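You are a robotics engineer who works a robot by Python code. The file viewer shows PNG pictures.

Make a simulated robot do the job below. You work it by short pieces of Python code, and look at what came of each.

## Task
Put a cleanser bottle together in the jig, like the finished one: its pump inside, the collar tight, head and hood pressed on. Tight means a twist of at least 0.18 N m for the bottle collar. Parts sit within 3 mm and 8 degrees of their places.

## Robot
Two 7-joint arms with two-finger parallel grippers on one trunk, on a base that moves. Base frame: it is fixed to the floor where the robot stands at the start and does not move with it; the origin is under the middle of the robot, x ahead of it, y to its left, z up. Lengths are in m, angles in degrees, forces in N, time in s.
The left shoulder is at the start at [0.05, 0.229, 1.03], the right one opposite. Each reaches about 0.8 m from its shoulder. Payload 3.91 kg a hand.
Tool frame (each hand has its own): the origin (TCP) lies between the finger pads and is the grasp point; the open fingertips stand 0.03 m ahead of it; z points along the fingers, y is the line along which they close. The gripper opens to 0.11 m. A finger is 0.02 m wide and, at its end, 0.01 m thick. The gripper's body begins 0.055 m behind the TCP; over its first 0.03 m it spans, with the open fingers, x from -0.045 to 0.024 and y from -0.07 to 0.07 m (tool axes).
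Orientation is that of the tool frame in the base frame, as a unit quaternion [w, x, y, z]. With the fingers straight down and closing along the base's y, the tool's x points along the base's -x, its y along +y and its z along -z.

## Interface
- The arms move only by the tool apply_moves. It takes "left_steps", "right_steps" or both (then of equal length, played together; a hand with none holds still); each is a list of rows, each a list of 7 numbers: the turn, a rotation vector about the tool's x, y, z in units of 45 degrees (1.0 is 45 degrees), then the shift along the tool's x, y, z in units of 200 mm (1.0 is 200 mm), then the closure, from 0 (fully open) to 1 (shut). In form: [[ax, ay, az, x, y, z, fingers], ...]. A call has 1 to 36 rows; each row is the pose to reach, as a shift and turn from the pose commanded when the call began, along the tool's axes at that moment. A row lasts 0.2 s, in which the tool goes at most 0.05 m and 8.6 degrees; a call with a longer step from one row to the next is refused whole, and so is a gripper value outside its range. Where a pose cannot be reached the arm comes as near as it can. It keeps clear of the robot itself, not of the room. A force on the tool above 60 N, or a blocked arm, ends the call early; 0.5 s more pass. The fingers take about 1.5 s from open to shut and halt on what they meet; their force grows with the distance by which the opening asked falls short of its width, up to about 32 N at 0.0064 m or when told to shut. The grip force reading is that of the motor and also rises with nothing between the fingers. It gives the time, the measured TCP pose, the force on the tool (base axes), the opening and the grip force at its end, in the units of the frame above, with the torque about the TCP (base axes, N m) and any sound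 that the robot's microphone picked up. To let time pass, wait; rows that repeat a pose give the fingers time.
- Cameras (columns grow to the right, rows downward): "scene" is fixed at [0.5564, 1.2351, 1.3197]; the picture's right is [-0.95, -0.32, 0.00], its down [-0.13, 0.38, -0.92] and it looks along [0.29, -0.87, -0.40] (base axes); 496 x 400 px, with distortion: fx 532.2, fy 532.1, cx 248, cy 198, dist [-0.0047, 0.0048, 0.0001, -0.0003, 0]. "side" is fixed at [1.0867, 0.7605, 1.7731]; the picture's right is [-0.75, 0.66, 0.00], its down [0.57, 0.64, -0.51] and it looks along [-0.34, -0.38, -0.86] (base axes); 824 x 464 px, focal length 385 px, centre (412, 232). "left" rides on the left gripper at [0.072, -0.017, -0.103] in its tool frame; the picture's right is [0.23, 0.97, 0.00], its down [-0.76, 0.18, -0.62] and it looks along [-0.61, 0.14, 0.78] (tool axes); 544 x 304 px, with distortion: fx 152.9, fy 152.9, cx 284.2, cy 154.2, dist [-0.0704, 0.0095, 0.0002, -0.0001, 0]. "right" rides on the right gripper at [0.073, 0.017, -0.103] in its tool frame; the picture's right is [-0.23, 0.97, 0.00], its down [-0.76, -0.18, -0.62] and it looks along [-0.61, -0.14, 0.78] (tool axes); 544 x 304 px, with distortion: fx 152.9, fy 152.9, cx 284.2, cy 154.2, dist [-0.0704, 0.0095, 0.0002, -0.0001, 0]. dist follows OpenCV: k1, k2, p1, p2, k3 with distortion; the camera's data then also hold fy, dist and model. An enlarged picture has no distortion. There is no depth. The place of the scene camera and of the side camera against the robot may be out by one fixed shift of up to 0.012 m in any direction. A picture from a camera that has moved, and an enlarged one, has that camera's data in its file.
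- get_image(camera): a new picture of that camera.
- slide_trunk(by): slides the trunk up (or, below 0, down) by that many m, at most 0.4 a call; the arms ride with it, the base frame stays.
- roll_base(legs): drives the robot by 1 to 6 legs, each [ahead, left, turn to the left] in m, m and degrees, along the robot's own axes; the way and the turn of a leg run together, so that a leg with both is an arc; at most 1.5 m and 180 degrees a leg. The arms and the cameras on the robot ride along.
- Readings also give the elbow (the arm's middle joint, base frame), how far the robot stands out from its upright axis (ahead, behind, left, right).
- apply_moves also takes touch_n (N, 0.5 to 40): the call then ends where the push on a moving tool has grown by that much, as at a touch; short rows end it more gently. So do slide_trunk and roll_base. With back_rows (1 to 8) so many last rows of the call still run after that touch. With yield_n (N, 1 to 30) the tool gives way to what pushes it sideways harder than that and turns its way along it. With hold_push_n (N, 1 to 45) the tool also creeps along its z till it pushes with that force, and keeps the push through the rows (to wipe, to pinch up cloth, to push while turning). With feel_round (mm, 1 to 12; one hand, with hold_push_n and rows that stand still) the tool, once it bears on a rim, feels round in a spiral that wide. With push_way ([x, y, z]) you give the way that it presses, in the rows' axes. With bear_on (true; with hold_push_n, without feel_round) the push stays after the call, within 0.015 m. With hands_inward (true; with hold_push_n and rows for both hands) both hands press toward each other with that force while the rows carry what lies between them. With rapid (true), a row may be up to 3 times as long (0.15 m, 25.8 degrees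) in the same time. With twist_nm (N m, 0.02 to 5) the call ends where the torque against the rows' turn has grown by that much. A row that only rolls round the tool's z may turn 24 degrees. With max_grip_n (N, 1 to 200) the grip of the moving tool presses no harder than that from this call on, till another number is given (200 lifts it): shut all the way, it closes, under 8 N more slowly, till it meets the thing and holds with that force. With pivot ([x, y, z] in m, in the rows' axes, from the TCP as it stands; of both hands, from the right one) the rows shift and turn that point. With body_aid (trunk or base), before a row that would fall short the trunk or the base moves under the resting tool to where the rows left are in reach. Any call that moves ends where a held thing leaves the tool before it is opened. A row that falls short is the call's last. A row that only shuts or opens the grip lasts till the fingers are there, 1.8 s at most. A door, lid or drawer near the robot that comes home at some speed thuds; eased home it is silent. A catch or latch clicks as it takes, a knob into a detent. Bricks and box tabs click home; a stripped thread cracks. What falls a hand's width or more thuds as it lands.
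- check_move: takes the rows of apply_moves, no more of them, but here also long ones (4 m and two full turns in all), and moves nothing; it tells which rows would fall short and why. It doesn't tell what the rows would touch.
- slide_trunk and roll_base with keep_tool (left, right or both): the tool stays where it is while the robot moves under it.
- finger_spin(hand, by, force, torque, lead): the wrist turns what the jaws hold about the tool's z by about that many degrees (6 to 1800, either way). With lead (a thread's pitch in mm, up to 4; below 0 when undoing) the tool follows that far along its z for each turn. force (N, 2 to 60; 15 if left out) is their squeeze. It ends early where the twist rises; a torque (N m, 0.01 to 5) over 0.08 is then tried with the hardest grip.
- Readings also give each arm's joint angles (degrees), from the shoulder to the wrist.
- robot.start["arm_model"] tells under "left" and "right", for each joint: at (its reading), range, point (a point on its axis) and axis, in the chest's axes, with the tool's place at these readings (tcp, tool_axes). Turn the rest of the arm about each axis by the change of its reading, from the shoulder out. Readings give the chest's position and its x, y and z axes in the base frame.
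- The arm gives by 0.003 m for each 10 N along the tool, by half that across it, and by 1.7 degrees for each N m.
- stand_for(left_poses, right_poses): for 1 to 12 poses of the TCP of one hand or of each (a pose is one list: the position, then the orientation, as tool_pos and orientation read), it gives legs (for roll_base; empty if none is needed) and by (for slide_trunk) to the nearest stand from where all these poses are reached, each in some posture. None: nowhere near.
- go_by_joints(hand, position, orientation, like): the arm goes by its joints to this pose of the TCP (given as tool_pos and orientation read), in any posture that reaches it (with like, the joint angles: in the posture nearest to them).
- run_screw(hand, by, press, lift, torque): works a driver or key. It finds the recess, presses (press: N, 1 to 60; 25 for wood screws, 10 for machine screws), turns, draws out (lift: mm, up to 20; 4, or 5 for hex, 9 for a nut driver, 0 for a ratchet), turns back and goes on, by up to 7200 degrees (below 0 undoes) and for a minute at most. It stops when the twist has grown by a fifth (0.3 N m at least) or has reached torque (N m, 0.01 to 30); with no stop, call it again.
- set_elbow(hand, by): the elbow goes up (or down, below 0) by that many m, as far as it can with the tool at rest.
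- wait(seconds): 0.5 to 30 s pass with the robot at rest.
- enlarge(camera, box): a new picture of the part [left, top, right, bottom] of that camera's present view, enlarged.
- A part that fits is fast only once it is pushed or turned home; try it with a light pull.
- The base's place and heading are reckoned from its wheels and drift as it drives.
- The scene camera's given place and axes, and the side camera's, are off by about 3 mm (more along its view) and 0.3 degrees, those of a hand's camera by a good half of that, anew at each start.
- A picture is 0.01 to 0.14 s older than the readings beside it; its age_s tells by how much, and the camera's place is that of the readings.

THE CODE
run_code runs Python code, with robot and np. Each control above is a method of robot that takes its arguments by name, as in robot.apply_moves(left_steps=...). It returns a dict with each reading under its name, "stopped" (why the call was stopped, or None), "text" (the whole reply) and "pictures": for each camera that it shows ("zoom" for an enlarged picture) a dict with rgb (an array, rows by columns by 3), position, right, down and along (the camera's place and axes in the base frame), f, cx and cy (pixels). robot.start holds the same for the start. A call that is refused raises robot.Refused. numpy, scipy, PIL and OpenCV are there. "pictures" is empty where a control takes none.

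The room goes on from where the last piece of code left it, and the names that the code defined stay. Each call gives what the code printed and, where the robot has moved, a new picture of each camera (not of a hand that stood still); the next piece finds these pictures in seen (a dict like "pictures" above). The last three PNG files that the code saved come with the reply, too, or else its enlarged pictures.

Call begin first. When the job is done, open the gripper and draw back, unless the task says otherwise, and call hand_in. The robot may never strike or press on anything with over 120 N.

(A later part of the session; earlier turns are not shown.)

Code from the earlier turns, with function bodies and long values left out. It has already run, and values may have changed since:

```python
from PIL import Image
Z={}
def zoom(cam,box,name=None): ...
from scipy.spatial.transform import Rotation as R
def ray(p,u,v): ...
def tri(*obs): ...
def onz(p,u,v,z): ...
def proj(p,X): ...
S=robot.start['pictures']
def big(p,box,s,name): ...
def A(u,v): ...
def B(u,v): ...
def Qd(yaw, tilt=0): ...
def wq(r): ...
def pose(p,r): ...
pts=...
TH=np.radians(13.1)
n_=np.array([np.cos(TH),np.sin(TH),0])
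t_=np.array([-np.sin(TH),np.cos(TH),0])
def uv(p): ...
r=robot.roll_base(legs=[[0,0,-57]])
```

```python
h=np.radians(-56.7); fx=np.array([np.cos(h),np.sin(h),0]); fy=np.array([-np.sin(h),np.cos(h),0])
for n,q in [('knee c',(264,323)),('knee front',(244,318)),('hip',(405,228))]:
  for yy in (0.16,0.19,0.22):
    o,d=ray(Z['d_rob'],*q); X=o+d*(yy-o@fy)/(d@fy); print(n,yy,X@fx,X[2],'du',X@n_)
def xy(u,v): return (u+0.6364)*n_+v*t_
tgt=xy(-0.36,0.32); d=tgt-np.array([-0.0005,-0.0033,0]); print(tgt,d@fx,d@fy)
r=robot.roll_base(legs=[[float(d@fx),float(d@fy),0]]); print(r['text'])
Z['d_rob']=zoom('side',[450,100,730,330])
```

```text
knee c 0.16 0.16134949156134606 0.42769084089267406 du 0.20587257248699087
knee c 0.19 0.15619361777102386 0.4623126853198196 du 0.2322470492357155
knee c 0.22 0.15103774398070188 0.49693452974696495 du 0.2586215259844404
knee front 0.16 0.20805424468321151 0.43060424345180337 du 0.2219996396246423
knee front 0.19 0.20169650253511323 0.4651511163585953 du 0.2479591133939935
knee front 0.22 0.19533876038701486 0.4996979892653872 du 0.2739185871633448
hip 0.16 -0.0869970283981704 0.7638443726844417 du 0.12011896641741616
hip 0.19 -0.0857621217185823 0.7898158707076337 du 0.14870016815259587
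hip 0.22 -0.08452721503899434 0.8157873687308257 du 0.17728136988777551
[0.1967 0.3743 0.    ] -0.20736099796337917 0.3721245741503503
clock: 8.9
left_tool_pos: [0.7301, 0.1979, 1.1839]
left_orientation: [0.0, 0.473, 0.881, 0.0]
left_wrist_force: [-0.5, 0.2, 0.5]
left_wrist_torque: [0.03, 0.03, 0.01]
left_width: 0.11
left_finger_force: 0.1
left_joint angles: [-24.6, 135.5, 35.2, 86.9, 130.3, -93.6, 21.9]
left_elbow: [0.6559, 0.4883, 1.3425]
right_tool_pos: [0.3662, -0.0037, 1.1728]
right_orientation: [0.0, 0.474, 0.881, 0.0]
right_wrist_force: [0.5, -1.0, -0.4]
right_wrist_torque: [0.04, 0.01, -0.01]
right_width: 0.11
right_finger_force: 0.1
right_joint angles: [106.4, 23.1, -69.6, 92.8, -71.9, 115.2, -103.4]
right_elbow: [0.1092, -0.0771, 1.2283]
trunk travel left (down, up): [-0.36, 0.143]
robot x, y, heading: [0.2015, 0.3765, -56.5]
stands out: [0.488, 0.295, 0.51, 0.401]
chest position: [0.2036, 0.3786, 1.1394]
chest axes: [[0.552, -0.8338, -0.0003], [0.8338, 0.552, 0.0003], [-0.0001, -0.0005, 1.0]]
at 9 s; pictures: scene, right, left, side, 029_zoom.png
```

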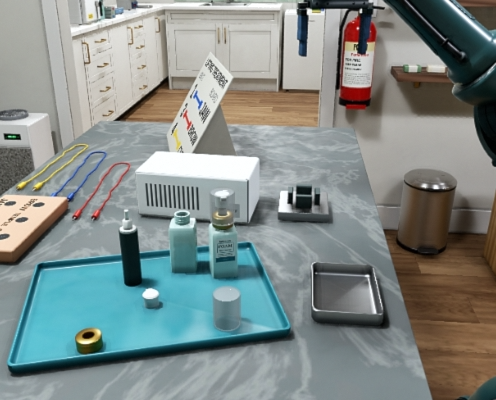

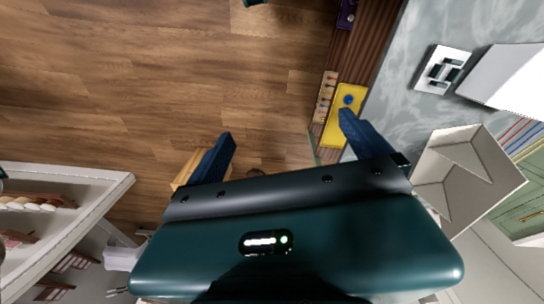

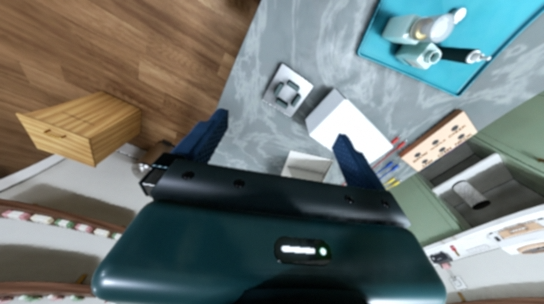

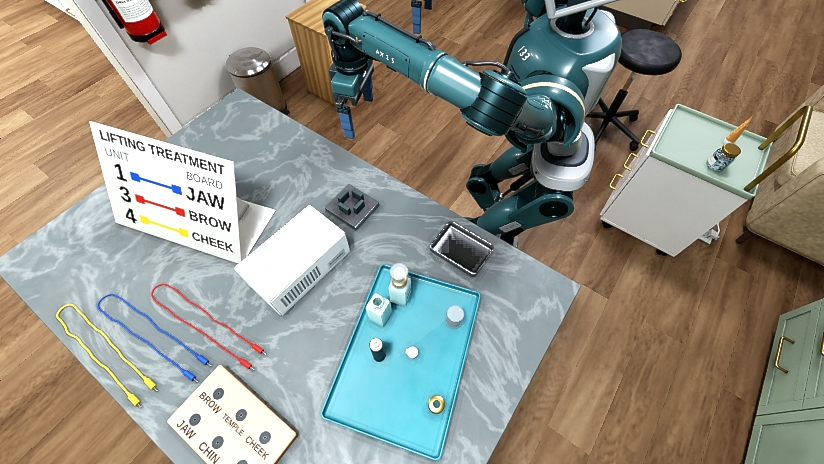

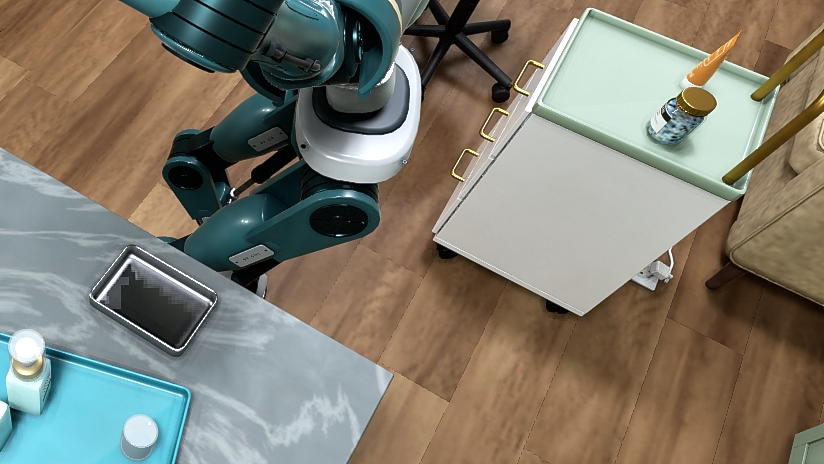

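```python
p_now=Z['d_rob']; p_old=dict(zoom('side',[370,0,650,230]))
sh=np.array([0.2036-0.0013,0.3786-0.0004,0]); p_old['position']=p_old['position']+sh
for n,a,b in [('hip',(405,228),(337,220)),('Rknee',(291,237),(185,179))]:
    X,e=tri((p_old,*a),(p_now,*b)); dX=X-np.array([0.2036,0.3786,0]); print(n,e,dX@fx,dX@fy,X[2],uv(X))
AM=robot.start['arm_model']['left']
def fk(q):
    Rr=np.eye(3); t=np.zeros(3); pts=[];axs=[]
    for i in range(7):
        p=Rr@np.array(AM['point'][i])+t; a=Rr@np.array(AM['axis'][i]); a/=np.linalg.norm(a)
        pts.append(p); axs.append(a)
        Ri=R.from_rotvec(a*np.radians(q[i]-AM['at'][i])).as_matrix()
        Rr=Ri@Rr; t=Ri@(t-p)+p
    return Rr@np.array(AM['tcp'])+t, Rr@np.array(AM['tool_axes']).T, pts, axs
from scipy.optimize import least_squares
lo=np.array(AM['range'])[:,0]; hi=np.array(AM['range'])[:,1]
def ik(p,r,chest,head,q0):
    Rc=R.from_euler('z',head,degrees=True); pl=Rc.inv().apply(np.array(p)-chest); rl=Rc.inv()*r
    def f(q):
        x,M,_,_=fk(q); return np.r_[(x-pl)*1000,(R.from_matrix(M)*rl.inv()).as_rotvec()*200, 0.3*((q-(lo+hi)/2)/((hi-lo)/2))**5]
    s=least_squares(f,np.clip(q0,lo+1,hi-1),bounds=(lo,hi)); return s.x.round(0), np.abs(s.fun[:6]).max().round(2)
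q0=np.array([-24.6,135.5,35.2,86.9,130.3,-93.6,21.9])
ch=xy(-0.30,0.32)+np.array([0,0,1.14])
for p in [(0.9366,0.4693,0.905),(1.001,0.544,0.947),(1.001,0.544,1.07),(0.938,0.595,0.845),(0.8037,0.601,0.87),(0.9735,0.7165,0.845),(0.7879,0.1533,0.92),(0.7879,0.1533,1.09)]:
    print(p,ik(p,Qd(13),ch,-56.5,q0))
```

```text
hip [0.0041, 0.0041] -0.08316315236831467 0.18504080654862176 0.7832 [-0.2073  0.4645  0.7832]
Rknee [0.0027, 0.0027] 0.15528924582387035 -0.06886436038658578 0.4782 [-0.3633  0.1531  0.4782]
(0.9366, 0.4693, 0.905) (array([-36.,  74.,  43.,  88.,  77., -95.,  57.]), np.float64(0.0))
(1.001, 0.544, 0.947) (array([ 23., 102., -42.,  66., 108., -78.,  37.]), np.float64(0.0))
(1.001, 0.544, 1.07) (array([  8., 114., -26.,  61., 119., -88.,  33.]), np.float64(0.0))
(0.938, 0.595, 0.845) (array([-40.,  59.,  54.,  80.,  65., -94.,  36.]), np.float64(0.0))
(0.8037, 0.601, 0.87) (array([ -53.,   38.,   69.,  115.,   65., -105.,   44.]), np.float64(0.0))
(0.9735, 0.7165, 0.845) (array([-35.,  63.,  61.,  52.,  60., -92.,  10.]), np.float64(0.0))
(0.7879, 0.1533, 0.92) (array([-57., 136.,  34.,  93., 115., -60., 100.]), np.float64(0.0))
(0.7879, 0.1533, 1.09) (array([-45., 134.,  48.,  87., 120., -86.,  98.]), np.float64(0.0))
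at 9 s; pictures: 031_zoom.png
```

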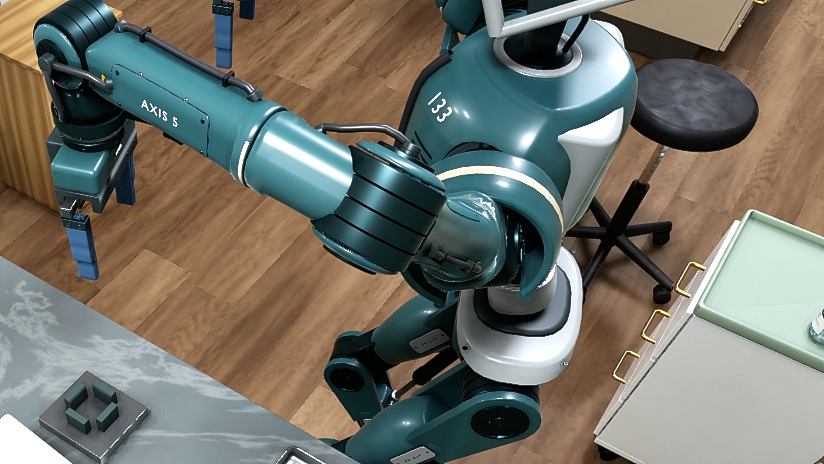

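```python
d=0.055*n_
r=robot.roll_base(legs=[[float(d@fx),float(d@fy),0]]); print(r['text'])
ST={'r':r}
def rq(q): return R.from_quat([q[1],q[2],q[3],q[0]])
CMD={'p':np.array(r['left_tool_pos']),'r':rq(r['left_orientation']),'g':0.0}
def cur():
    r=ST['r']; return np.array(r['left_tool_pos']), rq(r['left_orientation'])
def brief(r):
    p=np.array(r['left_tool_pos']); ro=rq(r['left_orientation']); M=ro.as_matrix()
    print('t',r['clock'],'p',p,'z',M[:,2].round(4),'yaw',round(np.degrees(np.arctan2(-M[0,1],M[1,1])),2),'F',r['left_wrist_force'],'T',r['left_wrist_torque'],'w',r['left_width'],'gf',r['left_finger_force'],'stop',r['stopped'])
    ex=[l for l in r['text'].split('\n') if not l.startswith(('clock','left_tool','left_ori','left_wrist','left_width','left_finger','left_joint','left_elbow','right_','trunk','robot x','stands','chest'))]
    if ex: print('   ',ex)
def rows_to(p,ro,g,p0,r0,step=0.035,ang=7.0,nmin=1,ease=True):
    dp=r0.inv().apply(np.array(p)-p0); rv=(r0.inv()*ro).as_rotvec()
    n=max(nmin,int(np.ceil(np.linalg.norm(dp)/step)),int(np.ceil(np.degrees(np.linalg.norm(rv))/ang)))
    return [list(np.degrees(rv)/45*(i/n))+list(dp/0.2*(i/n))+[g] for i in range(1,n+1)]
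def go(p=None,ro=None,g=None,step=0.03,ang=7.0,hold=0,show=True,**kw):
    # move by rows from the last commanded pose
    p0,r0=CMD['p'],CMD['r']
    p=p0 if p is None else np.array(p,float); ro=r0 if ro is None else ro; g=CMD['g'] if g is None else g
    rows=rows_to(p,ro,g,p0,r0,step,ang)
    if len(rows)+hold>36:
        pm=(p0+p)/2; rm=r0*R.from_rotvec((r0.inv()*ro).as_rotvec()/2)
        r=go(pm,rm,g,step,ang,0,show,**kw)
        if r['stopped']: return r
        return go(p,ro,g,step,ang,hold,show,**kw)
    rows+= [rows[-1]]*hold
    r=robot.apply_moves(left_steps=[[float(a) for a in x] for x in rows],**kw); ST['r']=r
    CMD['g']=g
    if r['stopped']: CMD['p'],CMD['r']=cur()
    else: CMD['p'],CMD['r']=p,ro
    if show: brief(r); print('    q',r['left_joint angles'],'ch',r['chest position'])
    return r
rows=rows_to((0.75,0.25,1.03),Qd(13.1),0,*cur()); print(robot.check_move(left_steps=[[float(a) for a in x] for x in rows])['text'])
```

```text
clock: 9.9
left_tool_pos: [0.7881, 0.2122, 1.1823]
left_orientation: [0.0, 0.472, 0.881, -0.001]
left_wrist_force: [-0.4, 0.1, 0.0]
left_wrist_torque: [0.0, 0.04, -0.02]
left_width: 0.11
left_finger_force: 0.0
left_joint angles: [-24.6, 135.5, 35.2, 86.8, 130.3, -93.6, 21.9]
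left_elbow: [0.711, 0.502, 1.3431]
right_tool_pos: [0.4207, 0.0094, 1.1732]
right_orientation: [0.0, 0.474, 0.881, 0.0]
right_wrist_force: [0.7, 0.8, 0.4]
right_wrist_torque: [0.03, 0.03, 0.02]
right_width: 0.11
right_finger_force: 0.1
right_joint angles: [106.4, 23.1, -69.6, 92.8, -71.9, 115.2, -103.4]
right_elbow: [0.1571, -0.0648, 1.2289]
trunk travel left (down, up): [-0.36, 0.143]
robot x, y, heading: [0.2571, 0.3962, -56.6]
stands out: [0.488, 0.295, 0.512, 0.4]
chest position: [0.2584, 0.3932, 1.1409]
chest axes: [[0.5522, -0.8337, -0.0004], [0.8337, 0.5522, -0.0015], [0.0014, 0.0005, 1.0]]
every row is in reach
at 10 s; pictures: scene, right, left, side
```

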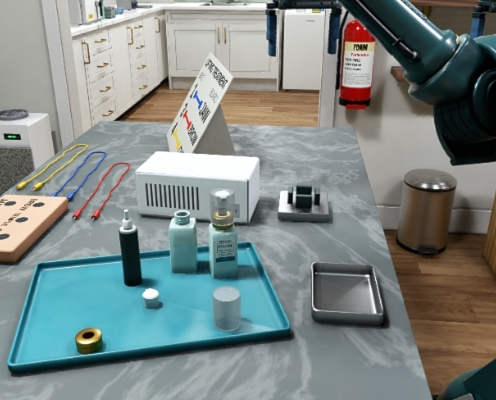

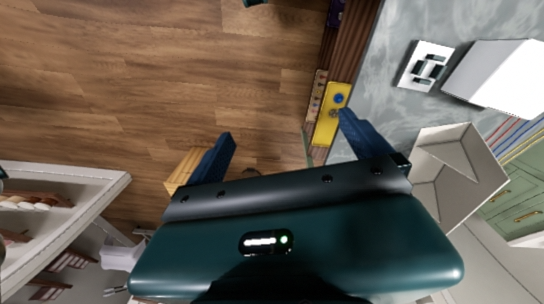

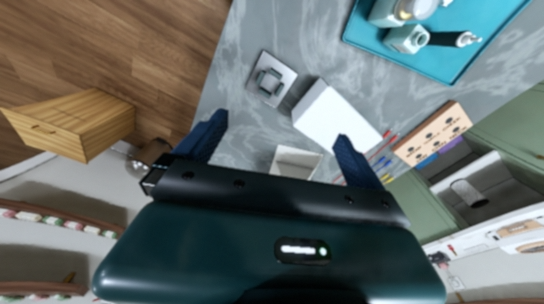

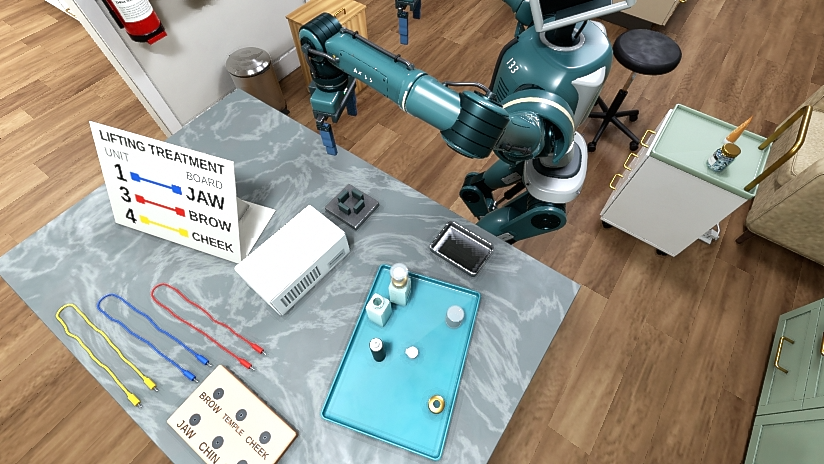

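```python
r=robot.wait(seconds=1.5); ST['r']=r; brief(r); CMD['p'],CMD['r']=cur()
r=go((0.80,0.25,1.02),Qd(13.1),0.5,hold=3)
def zat(cam,X,half,name=None):
    p=S[cam] if cam in('scene','side') else robot.get_image(camera=cam)['pictures'][cam]
    u,v=proj(p,X)[0]; H,Wd=p['rgb'].shape[:2]; hx=half*Wd/H; hy=half
    u=min(max(u,hx),Wd-hx); v=min(max(v,hy),H-hy)
    return zoom(cam,[int(round(u-hx)),int(round(v-hy)),int(round(u+hx)),int(round(v+hy))],name)
P=cur()[0]
a=zat('scene',P,33,'c1s'); b=zat('side',P,38,'c1d'); c=zat('left',(0.9,0.46,0.88),50,'lb')
```

```text
t 11.4 p [0.7856 0.2122 1.1845] z [ 0.0008 -0.0027 -1.    ] yaw -56.36 F [-0.4, -0.2, -0.2] T [0.0, -0.02, 0.02] w 0.11 gf 0.1 stop None
    ['left_mean force: [0.21, -0.38, -0.2]']
t 14.0 p [0.8006 0.2501 1.0198] z [-0.0047  0.0055 -1.    ] yaw 13.08 F [0.4, -0.2, 0.0] T [0.0, 0.0, -0.02] w 0.0554 gf 0.0 stop None
    ['left_mean force: [0.18, 0.0, -0.42]', "left joints allow a turn about the tool's z of: [270.0, -90.0]"]
    q [-24.7, 130.8, 12.8, 105.0, 123.8, -66.8, 90.9] ch [0.2567, 0.3926, 1.1406]
at 14 s; pictures: scene, left, side, 037_zoom.png, 038_zoom.png, 040_zoom.png
```

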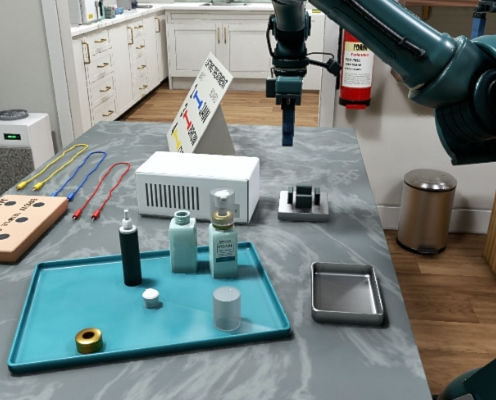

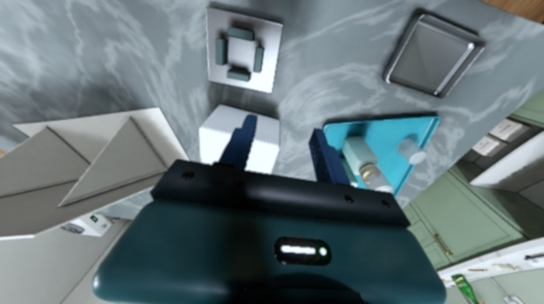

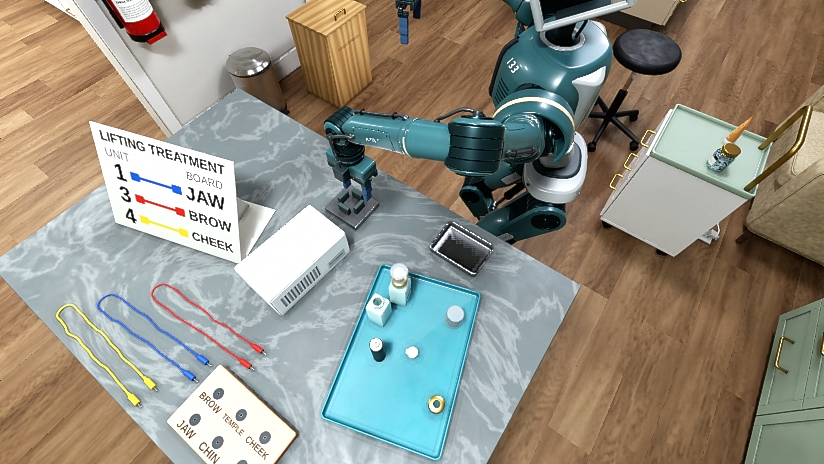

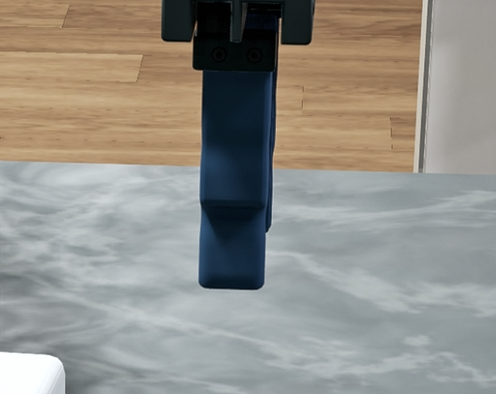

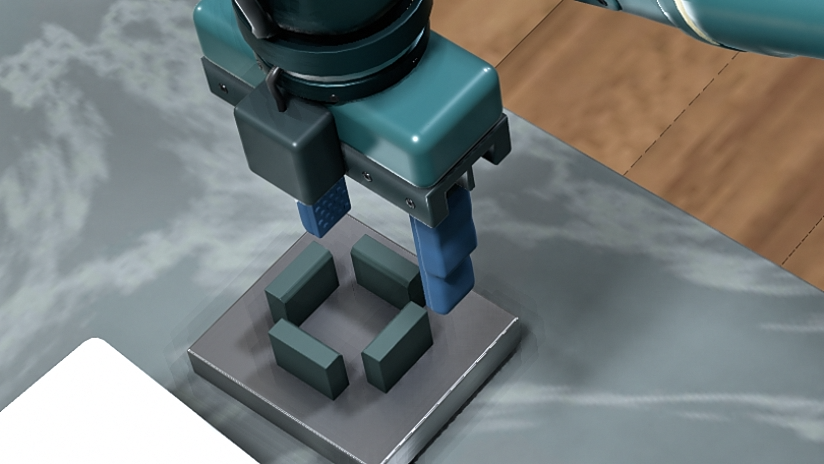

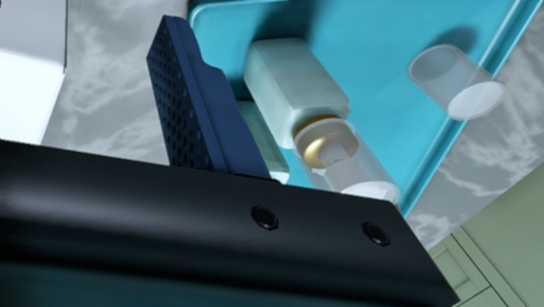

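```python
from PIL import ImageDraw
CAL=[dict(p=cur()[0],r=cur()[1],w=ST['r']['left_width'],s=Z['c1s'],d=Z['c1d'])]
def finger_edges(p,ro,w):
    E=[]
    for s in (1,-1):
        c=[(x,s*(w/2+y),z) for z in (0.03,0.0) for (x,y) in ((-.01,0),(.01,0),(.01,.01),(-.01,.01))]
        c=p+ro.apply(np.array(c))
        for i in range(4): E+= [(c[i],c[(i+1)%4]),(c[i],c[i+4])]
    return E
def circ(c,rad,n=48,ax=None):
    a=np.linspace(0,2*np.pi,n+1); P=np.stack([np.cos(a)*rad,np.sin(a)*rad,0*a],1)
    if ax is not None: P=ax.apply(P)
    P=P+np.array(c); return [(P[i],P[i+1]) for i in range(n)]
def ov(p,E,name,s=2,box=None,gain=1.0,col=(255,0,0)):
    rgb=p['rgb']
    if gain!=1: rgb=(255*(rgb/255.)**(1/gain)).astype(np.uint8)
    im=Image.fromarray(rgb); 
    if box is None: box=(0,0,im.width,im.height)
    im=im.crop(box); im=im.resize((im.width*s,im.height*s),Image.BICUBIC); dr=ImageDraw.Draw(im)
    for a,b in E:
        q=(proj(p,np.array([a,b]))+0.5-np.array(box[:2]))*s; dr.line([tuple(q[0]),tuple(q[1])],fill=col,width=1)
    if name: im.save(name)
    return im
r=go((0.80,0.25,1.02),Qd(-76.9),0.7,hold=4)
P,Ro=cur(); a=zat('scene',P,33,'c2s'); b=zat('side',P-np.array([0,0,0.02]),25,'c2d')
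CAL.append(dict(p=P,r=Ro,w=r['left_width'],s=a,d=b))
E=finger_edges(P,Ro,r['left_width'])
ov(a,E,'a.png',gain=1.4); ov(b,E,'b.png',s=2,box=(200,50,650,420),gain=1.4)
```

```text
t 17.5 p [0.8002 0.2497 1.0195] z [ 0.0028  0.0003 -1.    ] yaw -77.09 F [0.1, 0.3, 0.1] T [-0.01, 0.0, 0.01] w 0.0334 gf 0.0 stop None
    ['left_mean force: [0.07, 0.13, 0.4]', "left joints allow a turn about the tool's z of: [180.0, -180.0]"]
    q [-30.2, 121.2, 25.4, 105.1, 114.0, -75.5, 6.4] ch [0.2567, 0.3926, 1.1406]
at 18 s; pictures: scene, left, side, a.png, b.png
```

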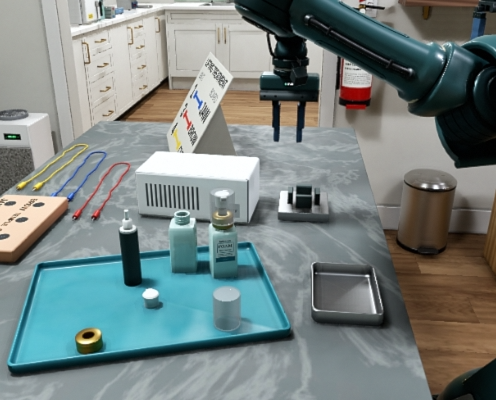

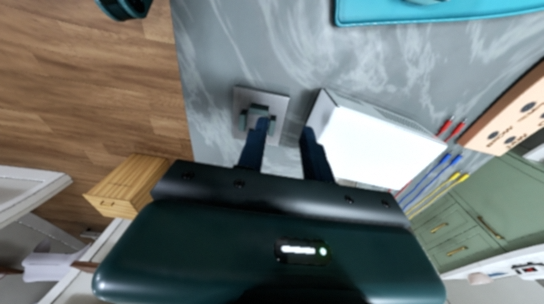

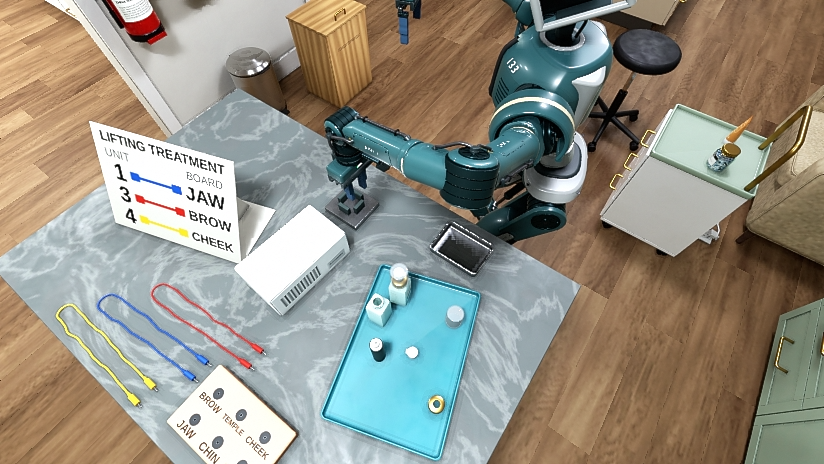

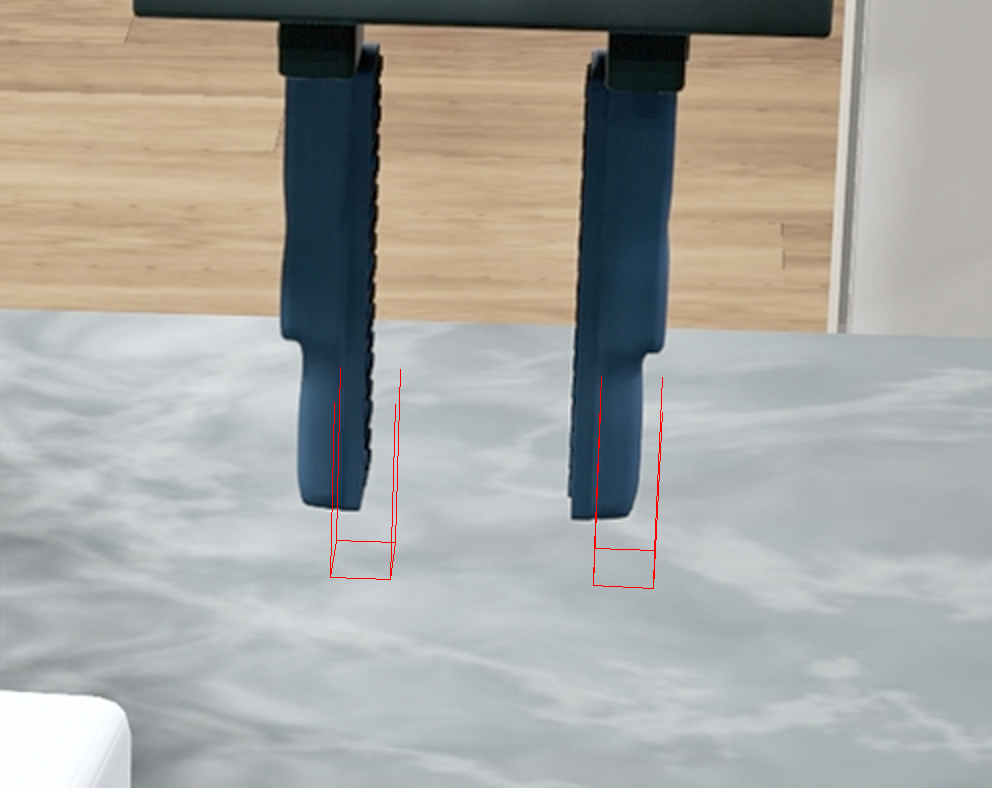

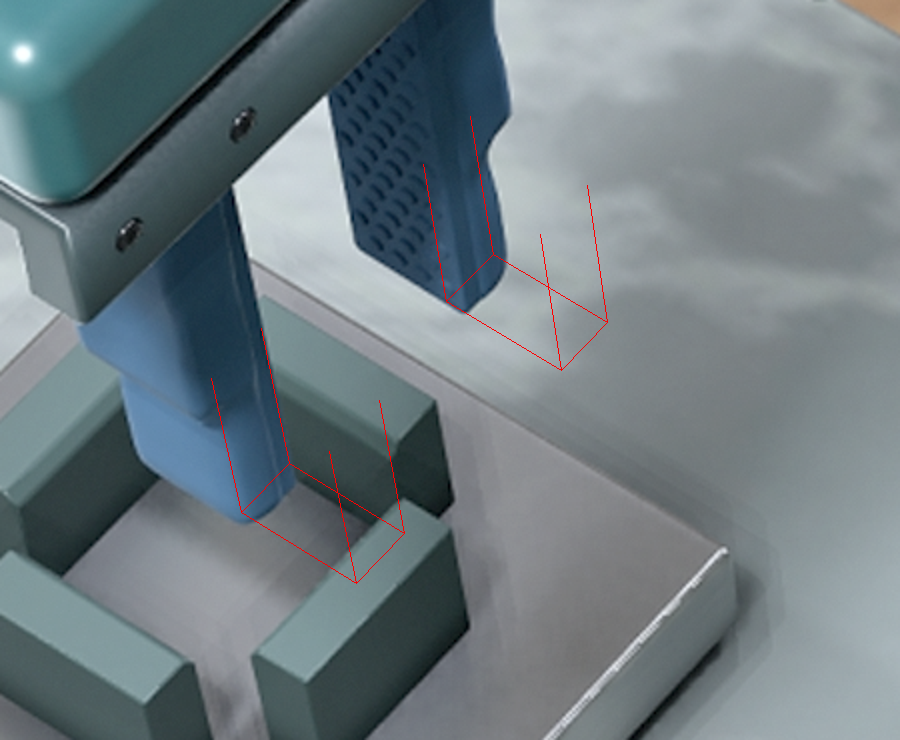

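```python
def px(p,u,v,s=2,o=(0,0)): return (p,o[0]+u/s-.5,o[1]+v/s-.5)
X,e=tri(px(a,573,519),px(b,463,313,2,(200,50))); w=CAL[1]['w']
M1=P+Ro.apply([0.01,-(w/2+0.001),0.03]); print(X,e,M1,X-M1)
OFF=X-M1
def sheet(ims,name):
    Wd=sum(i.width for i in ims); H=max(i.height for i in ims); o=Image.new('RGB',(Wd,H)); x=0
    for i in ims: o.paste(i,(x,0)); x+=i.width
    o.save(name)
for k,c in enumerate(CAL):
    E=finger_edges(c['p']+OFF,c['r'],c['w'])
    sheet([ov(c['s'],E,None,3,(130,130,350,310),1.4), ov(c['d'],E,None,3,(280,140,500,340) if k==0 else (240,100,470,330),1.4)],'ab'[k]+'.png')
```

```text
[0.7884 0.244  0.9967] [0.0001, 0.0001] [0.7808 0.2555 0.9894] [ 0.0076 -0.0115  0.0073]
at 18 s; pictures: a.png, b.png
```

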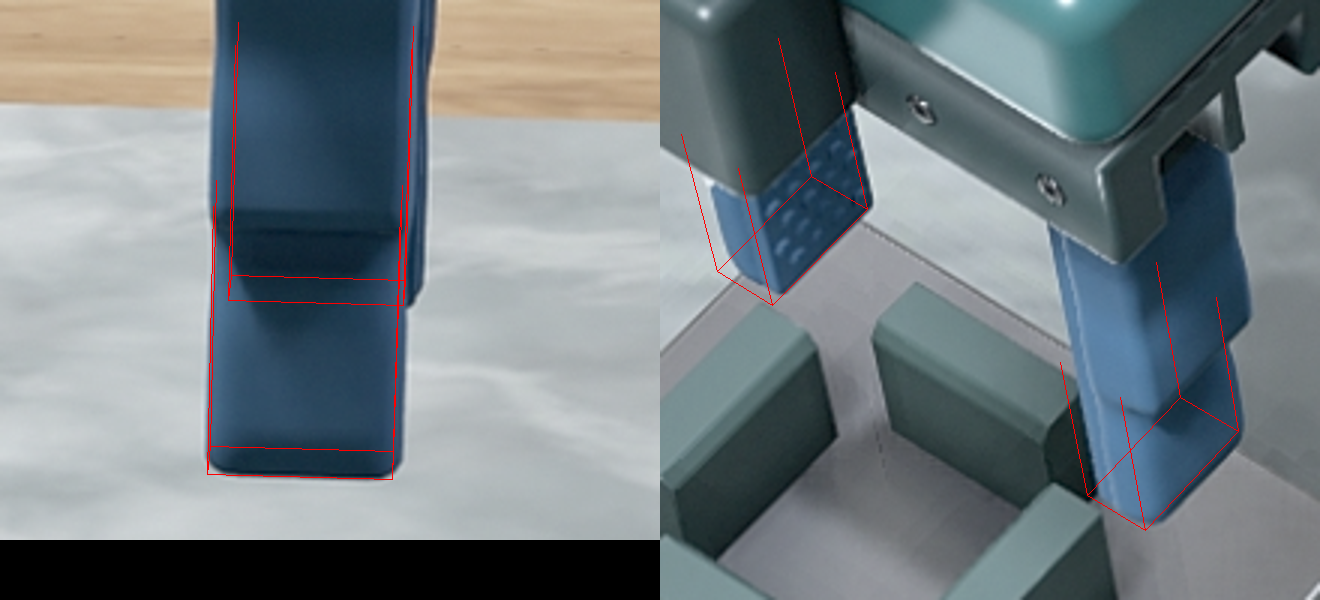

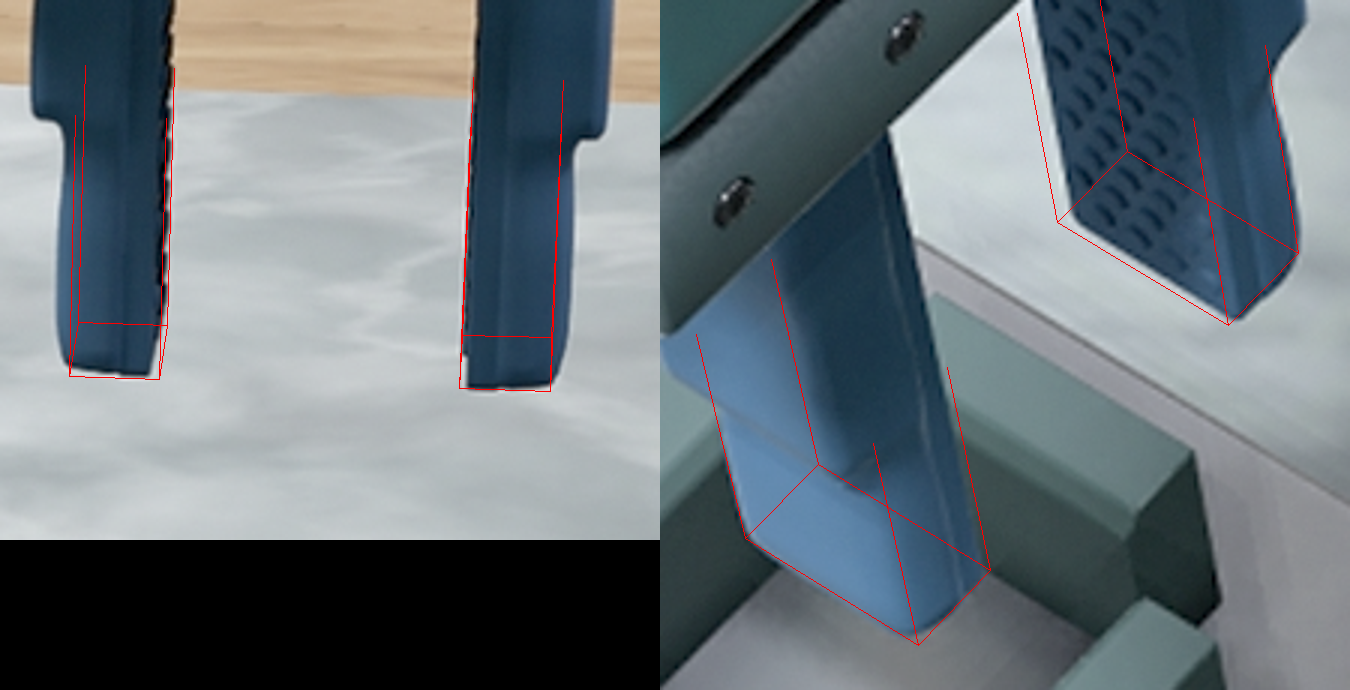

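```python
OFF=np.array([0.0070,-0.0115,0.0075])
def C(p): return np.array(p,float)-OFF   # camera frame -> robot frame
r=go(C((0.97,0.36,1.03)),Qd(18),0.0,hold=3)
c=zat('left',C((0.9366,0.4693,0.87)),45,'lb')
```

```text
t 21.0 p [0.9658 0.372  1.0224] z [-0.0036 -0.0026 -1.    ] yaw 17.95 F [0.5, -0.4, 0.1] T [-0.02, -0.01, -0.01] w 0.1097 gf 0.0 stop None
    ['left_mean force: [0.07, 0.03, -0.21]', "left joints allow a turn about the tool's z of: [240.0, -130.0]"]
    q [-22.6, 114.6, 7.1, 75.8, 116.9, -80.0, 64.3] ch [0.2571, 0.3926, 1.1415]
at 21 s; pictures: scene, left, side, 048_zoom.png
```

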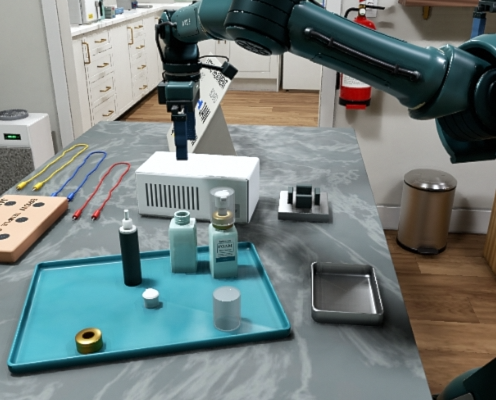

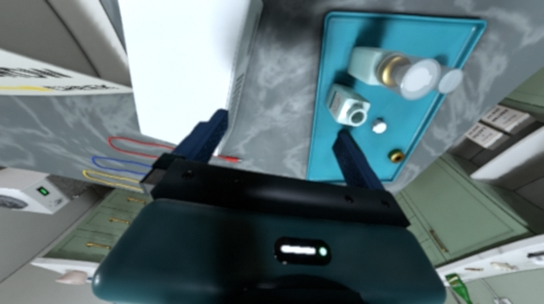

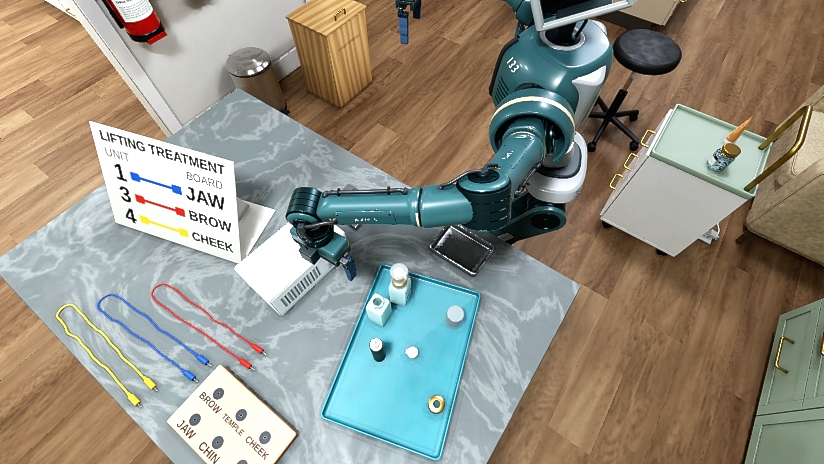

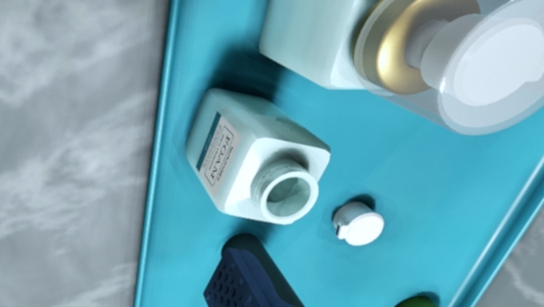

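```python
def mv(p=None,ro=None,g=None,hold=2,**kw):
    CMD['p'],CMD['r']=cur()
    return go(p,ro,g,hold=hold,**kw)
def fine(p,ro,n=3,tol=0.0004,atol=0.25):
    for i in range(n):
        P,Ro=cur(); e=np.linalg.norm(P-p); ea=np.degrees((Ro.inv()*ro).magnitude())
        if e<tol and ea<atol: break
        mv(p,ro,hold=3,show=False)
    brief(ST['r'])
def look(X,E=[],hs=33,hd=25,s=2,gain=1.2,names=('a.png','b.png'),dbox=(180,0,644,464)):
    a=zat('scene',X,hs,'ls'); b=zat('side',X,hd,'ld')
    ov(a,E,names[0],s,None,gain); ov(b,E,names[1],s,dbox,gain); return a,b
def FE(): 
    P,Ro=cur(); return finger_edges(P+OFF,Ro,ST['r']['left_width'])
def sq(c,yaw,hw,z):
    Rz=R.from_euler('z',yaw,degrees=True); P=Rz.apply([(hw,hw,0),(-hw,hw,0),(-hw,-hw,0),(hw,-hw,0)])+np.array([c[0],c[1],z])
    return [(P[i],P[(i+1)%4]) for i in range(4)]
BOT=np.array([0.9365,0.4693,0.9186])
r=mv(C((BOT[0],BOT[1],1.03)),Qd(18),1-0.07/0.11)
r=mv(C((BOT[0],BOT[1],0.965)),Qd(18),step=0.02)
fine(C((BOT[0],BOT[1],0.965)),Qd(18))
a,b=look((BOT[0],BOT[1],0.90),FE()+sq(BOT,18,0.023,0.811)+sq(BOT,18,0.023,0.898)+circ(BOT,0.0135),hs=55,hd=30)
```

```text
t 22.5 p [0.929  0.4813 1.0205] z [ 0.0027  0.0085 -1.    ] yaw 18.06 F [-0.3, -0.6, -0.5] T [0.0, 0.0, 0.01] w 0.0696 gf 0.0 stop None
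    ['left_mean force: [-0.16, 0.44, -0.24]', "left joints allow a turn about the tool's z of: [230.0, -140.0]"]
    q [24.0, 115.1, -37.1, 90.4, 112.7, -80.0, 59.9] ch [0.2577, 0.3931, 1.1407]
t 23.9 p [0.9292 0.4786 0.9598] z [-0.0036 -0.0026 -1.    ] yaw 17.95 F [0.1, -0.8, 0.0] T [-0.05, -0.02, -0.01] w 0.0696 gf 0.0 stop None
    ['left_mean force: [-0.02, -0.27, -0.37]', "left joints allow a turn about the tool's z of: [230.0, -140.0]"]
    q [23.7, 111.1, -43.8, 91.9, 109.9, -71.8, 61.0] ch [0.2577, 0.393, 1.1407]
t 26.5 p [0.9311 0.4808 0.9576] z [ 0.0059  0.001  -1.    ] yaw 18.42 F [0.9, -0.6, 0.3] T [0.01, 0.0, 0.01] w 0.0696 gf 0.0 stop None
    ['left_mean force: [0.36, -0.63, -0.16]', "left joints allow a turn about the tool's z of: [230.0, -140.0]"]
at 27 s; pictures: scene, left, side, a.png, b.png
```

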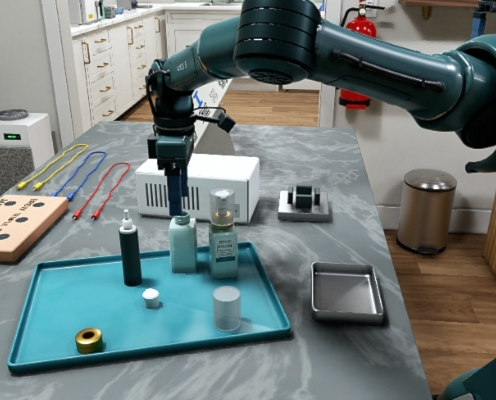

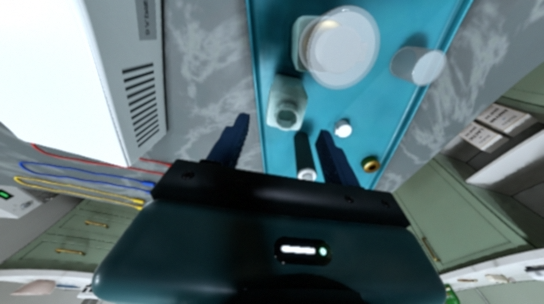

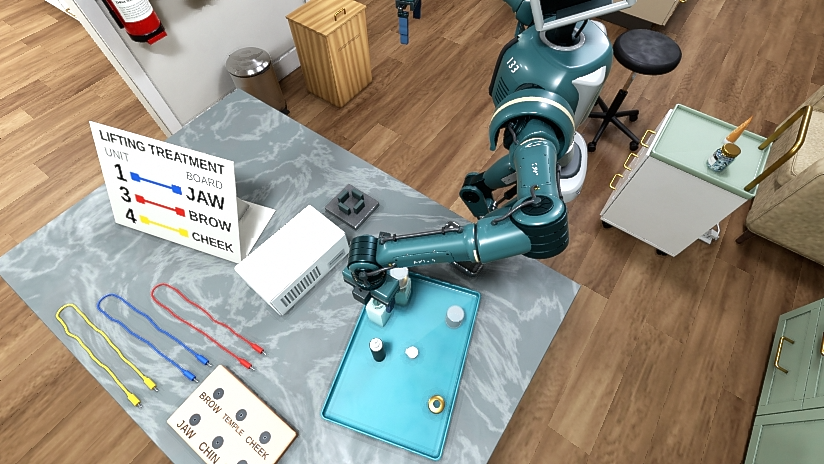

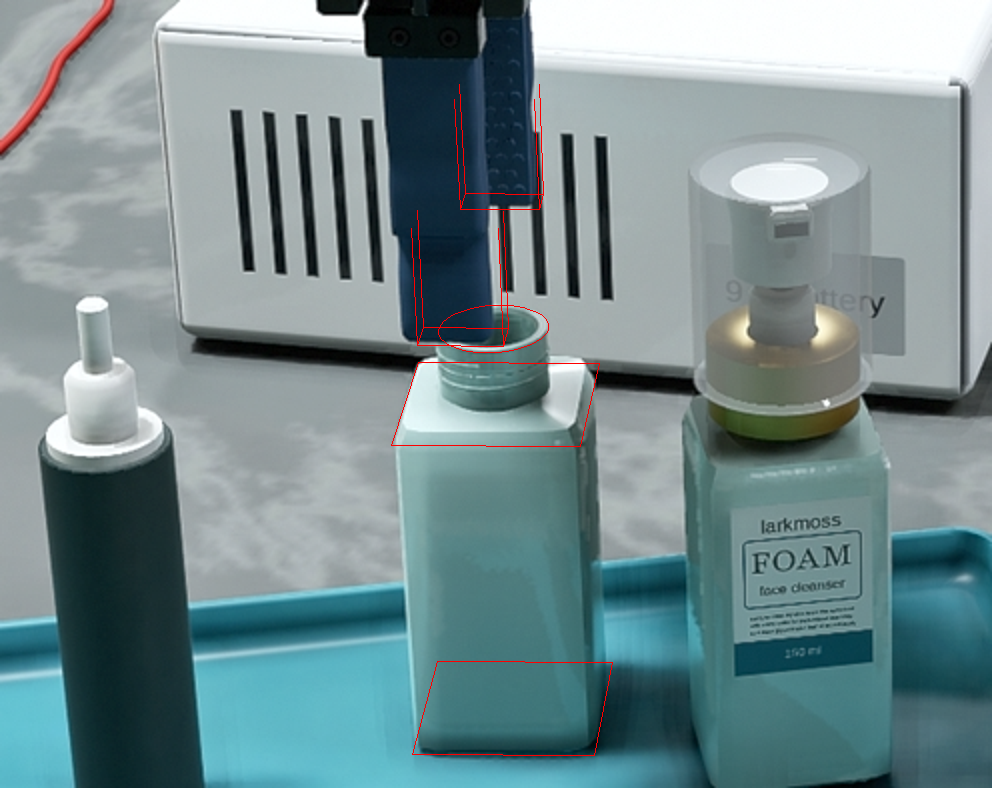

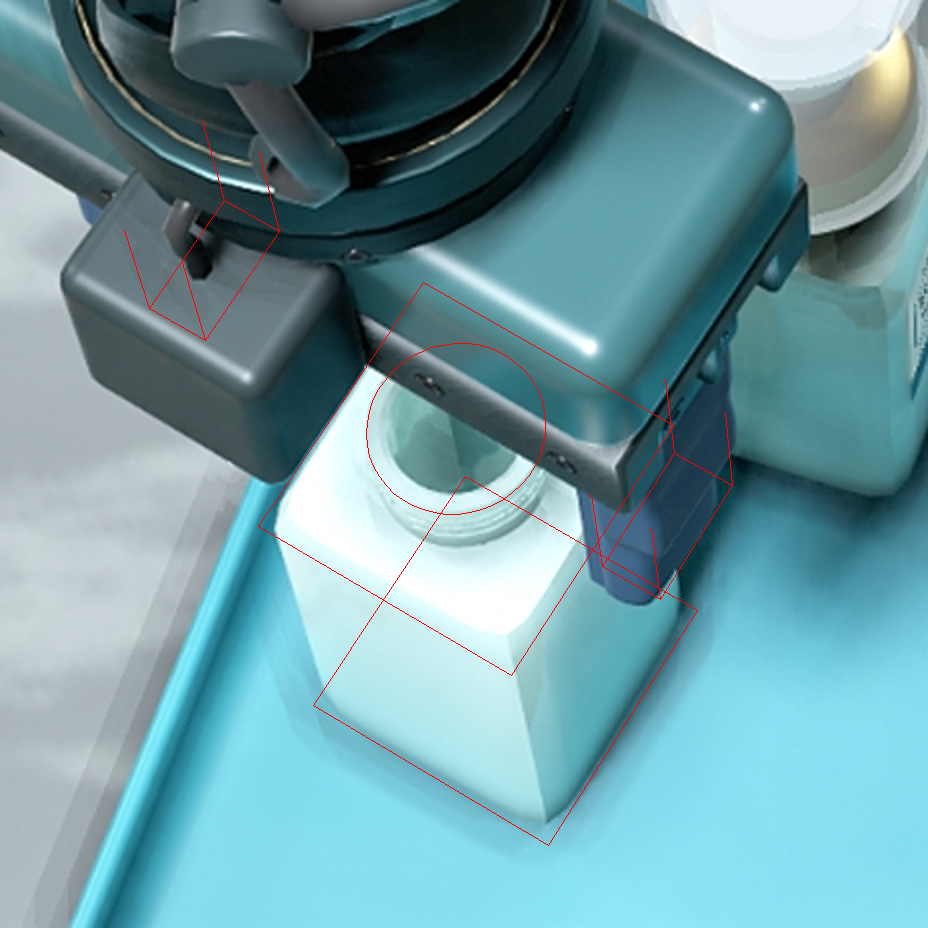

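```python
def raw(dp=(0,0,0),drv=(0,0,0),g=None,n=1,hold=2,show=True,**kw):
    # shift dp (base axes) and turn drv (deg, base axes) from the commanded pose
    P,Ro=cur(); g=CMD['g'] if g is None else g
    d=Ro.inv().apply(np.array(dp,float))/0.2; v=Ro.inv().apply(np.array(drv,float))/45
    rows=[[float(x) for x in list(v*i/n)+list(d*i/n)+[g]] for i in range(1,n+1)]; rows+=[rows[-1]]*hold
    r=robot.apply_moves(left_steps=rows,**kw); ST['r']=r; CMD['g']=g
    if show: brief(r)
    return r
def b2(r): 
    P,Ro=cur(); print(P,Ro.as_matrix()[:,2].round(3),r['left_joint angles'],r['chest position'])
b2(ST['r'])
for d in [(0,0,0),(0,0,0),(-0.001,0,0),(-0.001,0,0),(-0.001,0,0),(0,0.001,0),(0,-0.001,0),(0,-0.001,0)]:
    r=raw(d,show=False); print(d,end=' '); b2(r)
r=robot.wait(seconds=1); ST['r']=r; b2(r)
```

```text
[0.9311 0.4808 0.9576] [ 0.006  0.001 -1.   ] [23.7, 111.2, -44.4, 91.8, 109.6, -71.1, 61.2] [0.2578, 0.393, 1.1407]
(0, 0, 0) [0.9311 0.4807 0.9575] [ 0.006  0.001 -1.   ] [23.7, 111.2, -44.4, 91.8, 109.6, -71.1, 61.2] [0.2578, 0.393, 1.1407]
(0, 0, 0) [0.9311 0.4807 0.9575] [ 0.006  0.001 -1.   ] [23.7, 111.2, -44.4, 91.8, 109.6, -71.1, 61.2] [0.2578, 0.393, 1.1407]
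(-0.001, 0, 0) [0.9282 0.481  0.9577] [ 0.006  0.001 -1.   ] [23.9, 111.5, -44.8, 92.2, 109.8, -70.8, 61.3] [0.2578, 0.393, 1.1407]
(-0.001, 0, 0) [0.9273 0.4809 0.9572] [ 0.006  0.001 -1.   ] [23.9, 111.6, -44.9, 92.4, 109.8, -70.8, 61.4] [0.2578, 0.393, 1.1407]
(-0.001, 0, 0) [0.9265 0.4827 0.9574] [ 0.006  0.001 -1.   ] [24.0, 111.7, -44.9, 92.7, 109.8, -70.7, 61.6] [0.2578, 0.393, 1.1407]
(0, 0.001, 0) [0.9259 0.4825 0.9573] [ 0.006  0.001 -1.   ] [24.1, 111.9, -45.2, 92.8, 110.0, -70.5, 61.5] [0.2578, 0.393, 1.1407]
(0, -0.001, 0) [0.926  0.4825 0.9574] [ 0.006  0.001 -1.   ] [24.1, 111.9, -45.2, 92.8, 110.0, -70.5, 61.5] [0.2578, 0.393, 1.1407]
(0, -0.001, 0) [0.927  0.4807 0.9596] [ 0.006  0.001 -1.   ] [23.9, 111.6, -44.7, 92.6, 109.7, -70.8, 61.7] [0.2578, 0.393, 1.1407]
[0.9269 0.4807 0.9596] [ 0.006  0.001 -1.   ] [23.9, 111.6, -44.7, 92.6, 109.8, -70.8, 61.7] [0.2578, 0.393, 1.1407]
at 33 s; pictures: scene, side
```

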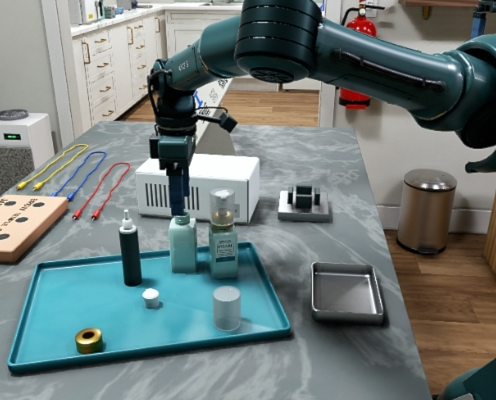

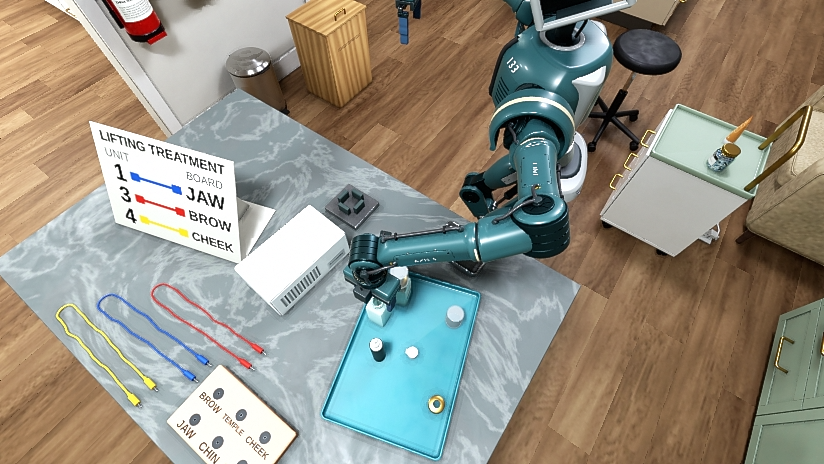

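```python
P0=np.array([0.80,0.25,1.0]); PSI=-0.65
def Rp(): return R.from_euler('z',PSI,degrees=True)
def W_(p): return Rp().apply(np.array(p,float)-P0)+P0+OFF      # robot -> camera frame
def C(p): return Rp().inv().apply(np.array(p,float)-OFF-P0)+P0
def FE():
    P,Ro=cur(); return finger_edges(W_(P),Rp()*Ro,ST['r']['left_width'])
P,Ro=cur(); print(W_(P),BOT)
a=zat('scene',W_(P)-np.array([0,0,0.03]),33,'ls'); b=zat('side',W_(P)+Ro.apply([0,0.04,0.03]),20,'ld')
E=FE()+circ(BOT,0.0135)
sheet([ov(a,E,None,3,(130,60,380,330),1.5),ov(b,E,None,2,(250,50,560,420),1.3)],'a.png')
```

```text
[0.9365 0.4677 0.9671] [0.9365 0.4693 0.9186]
at 33 s; pictures: a.png
```

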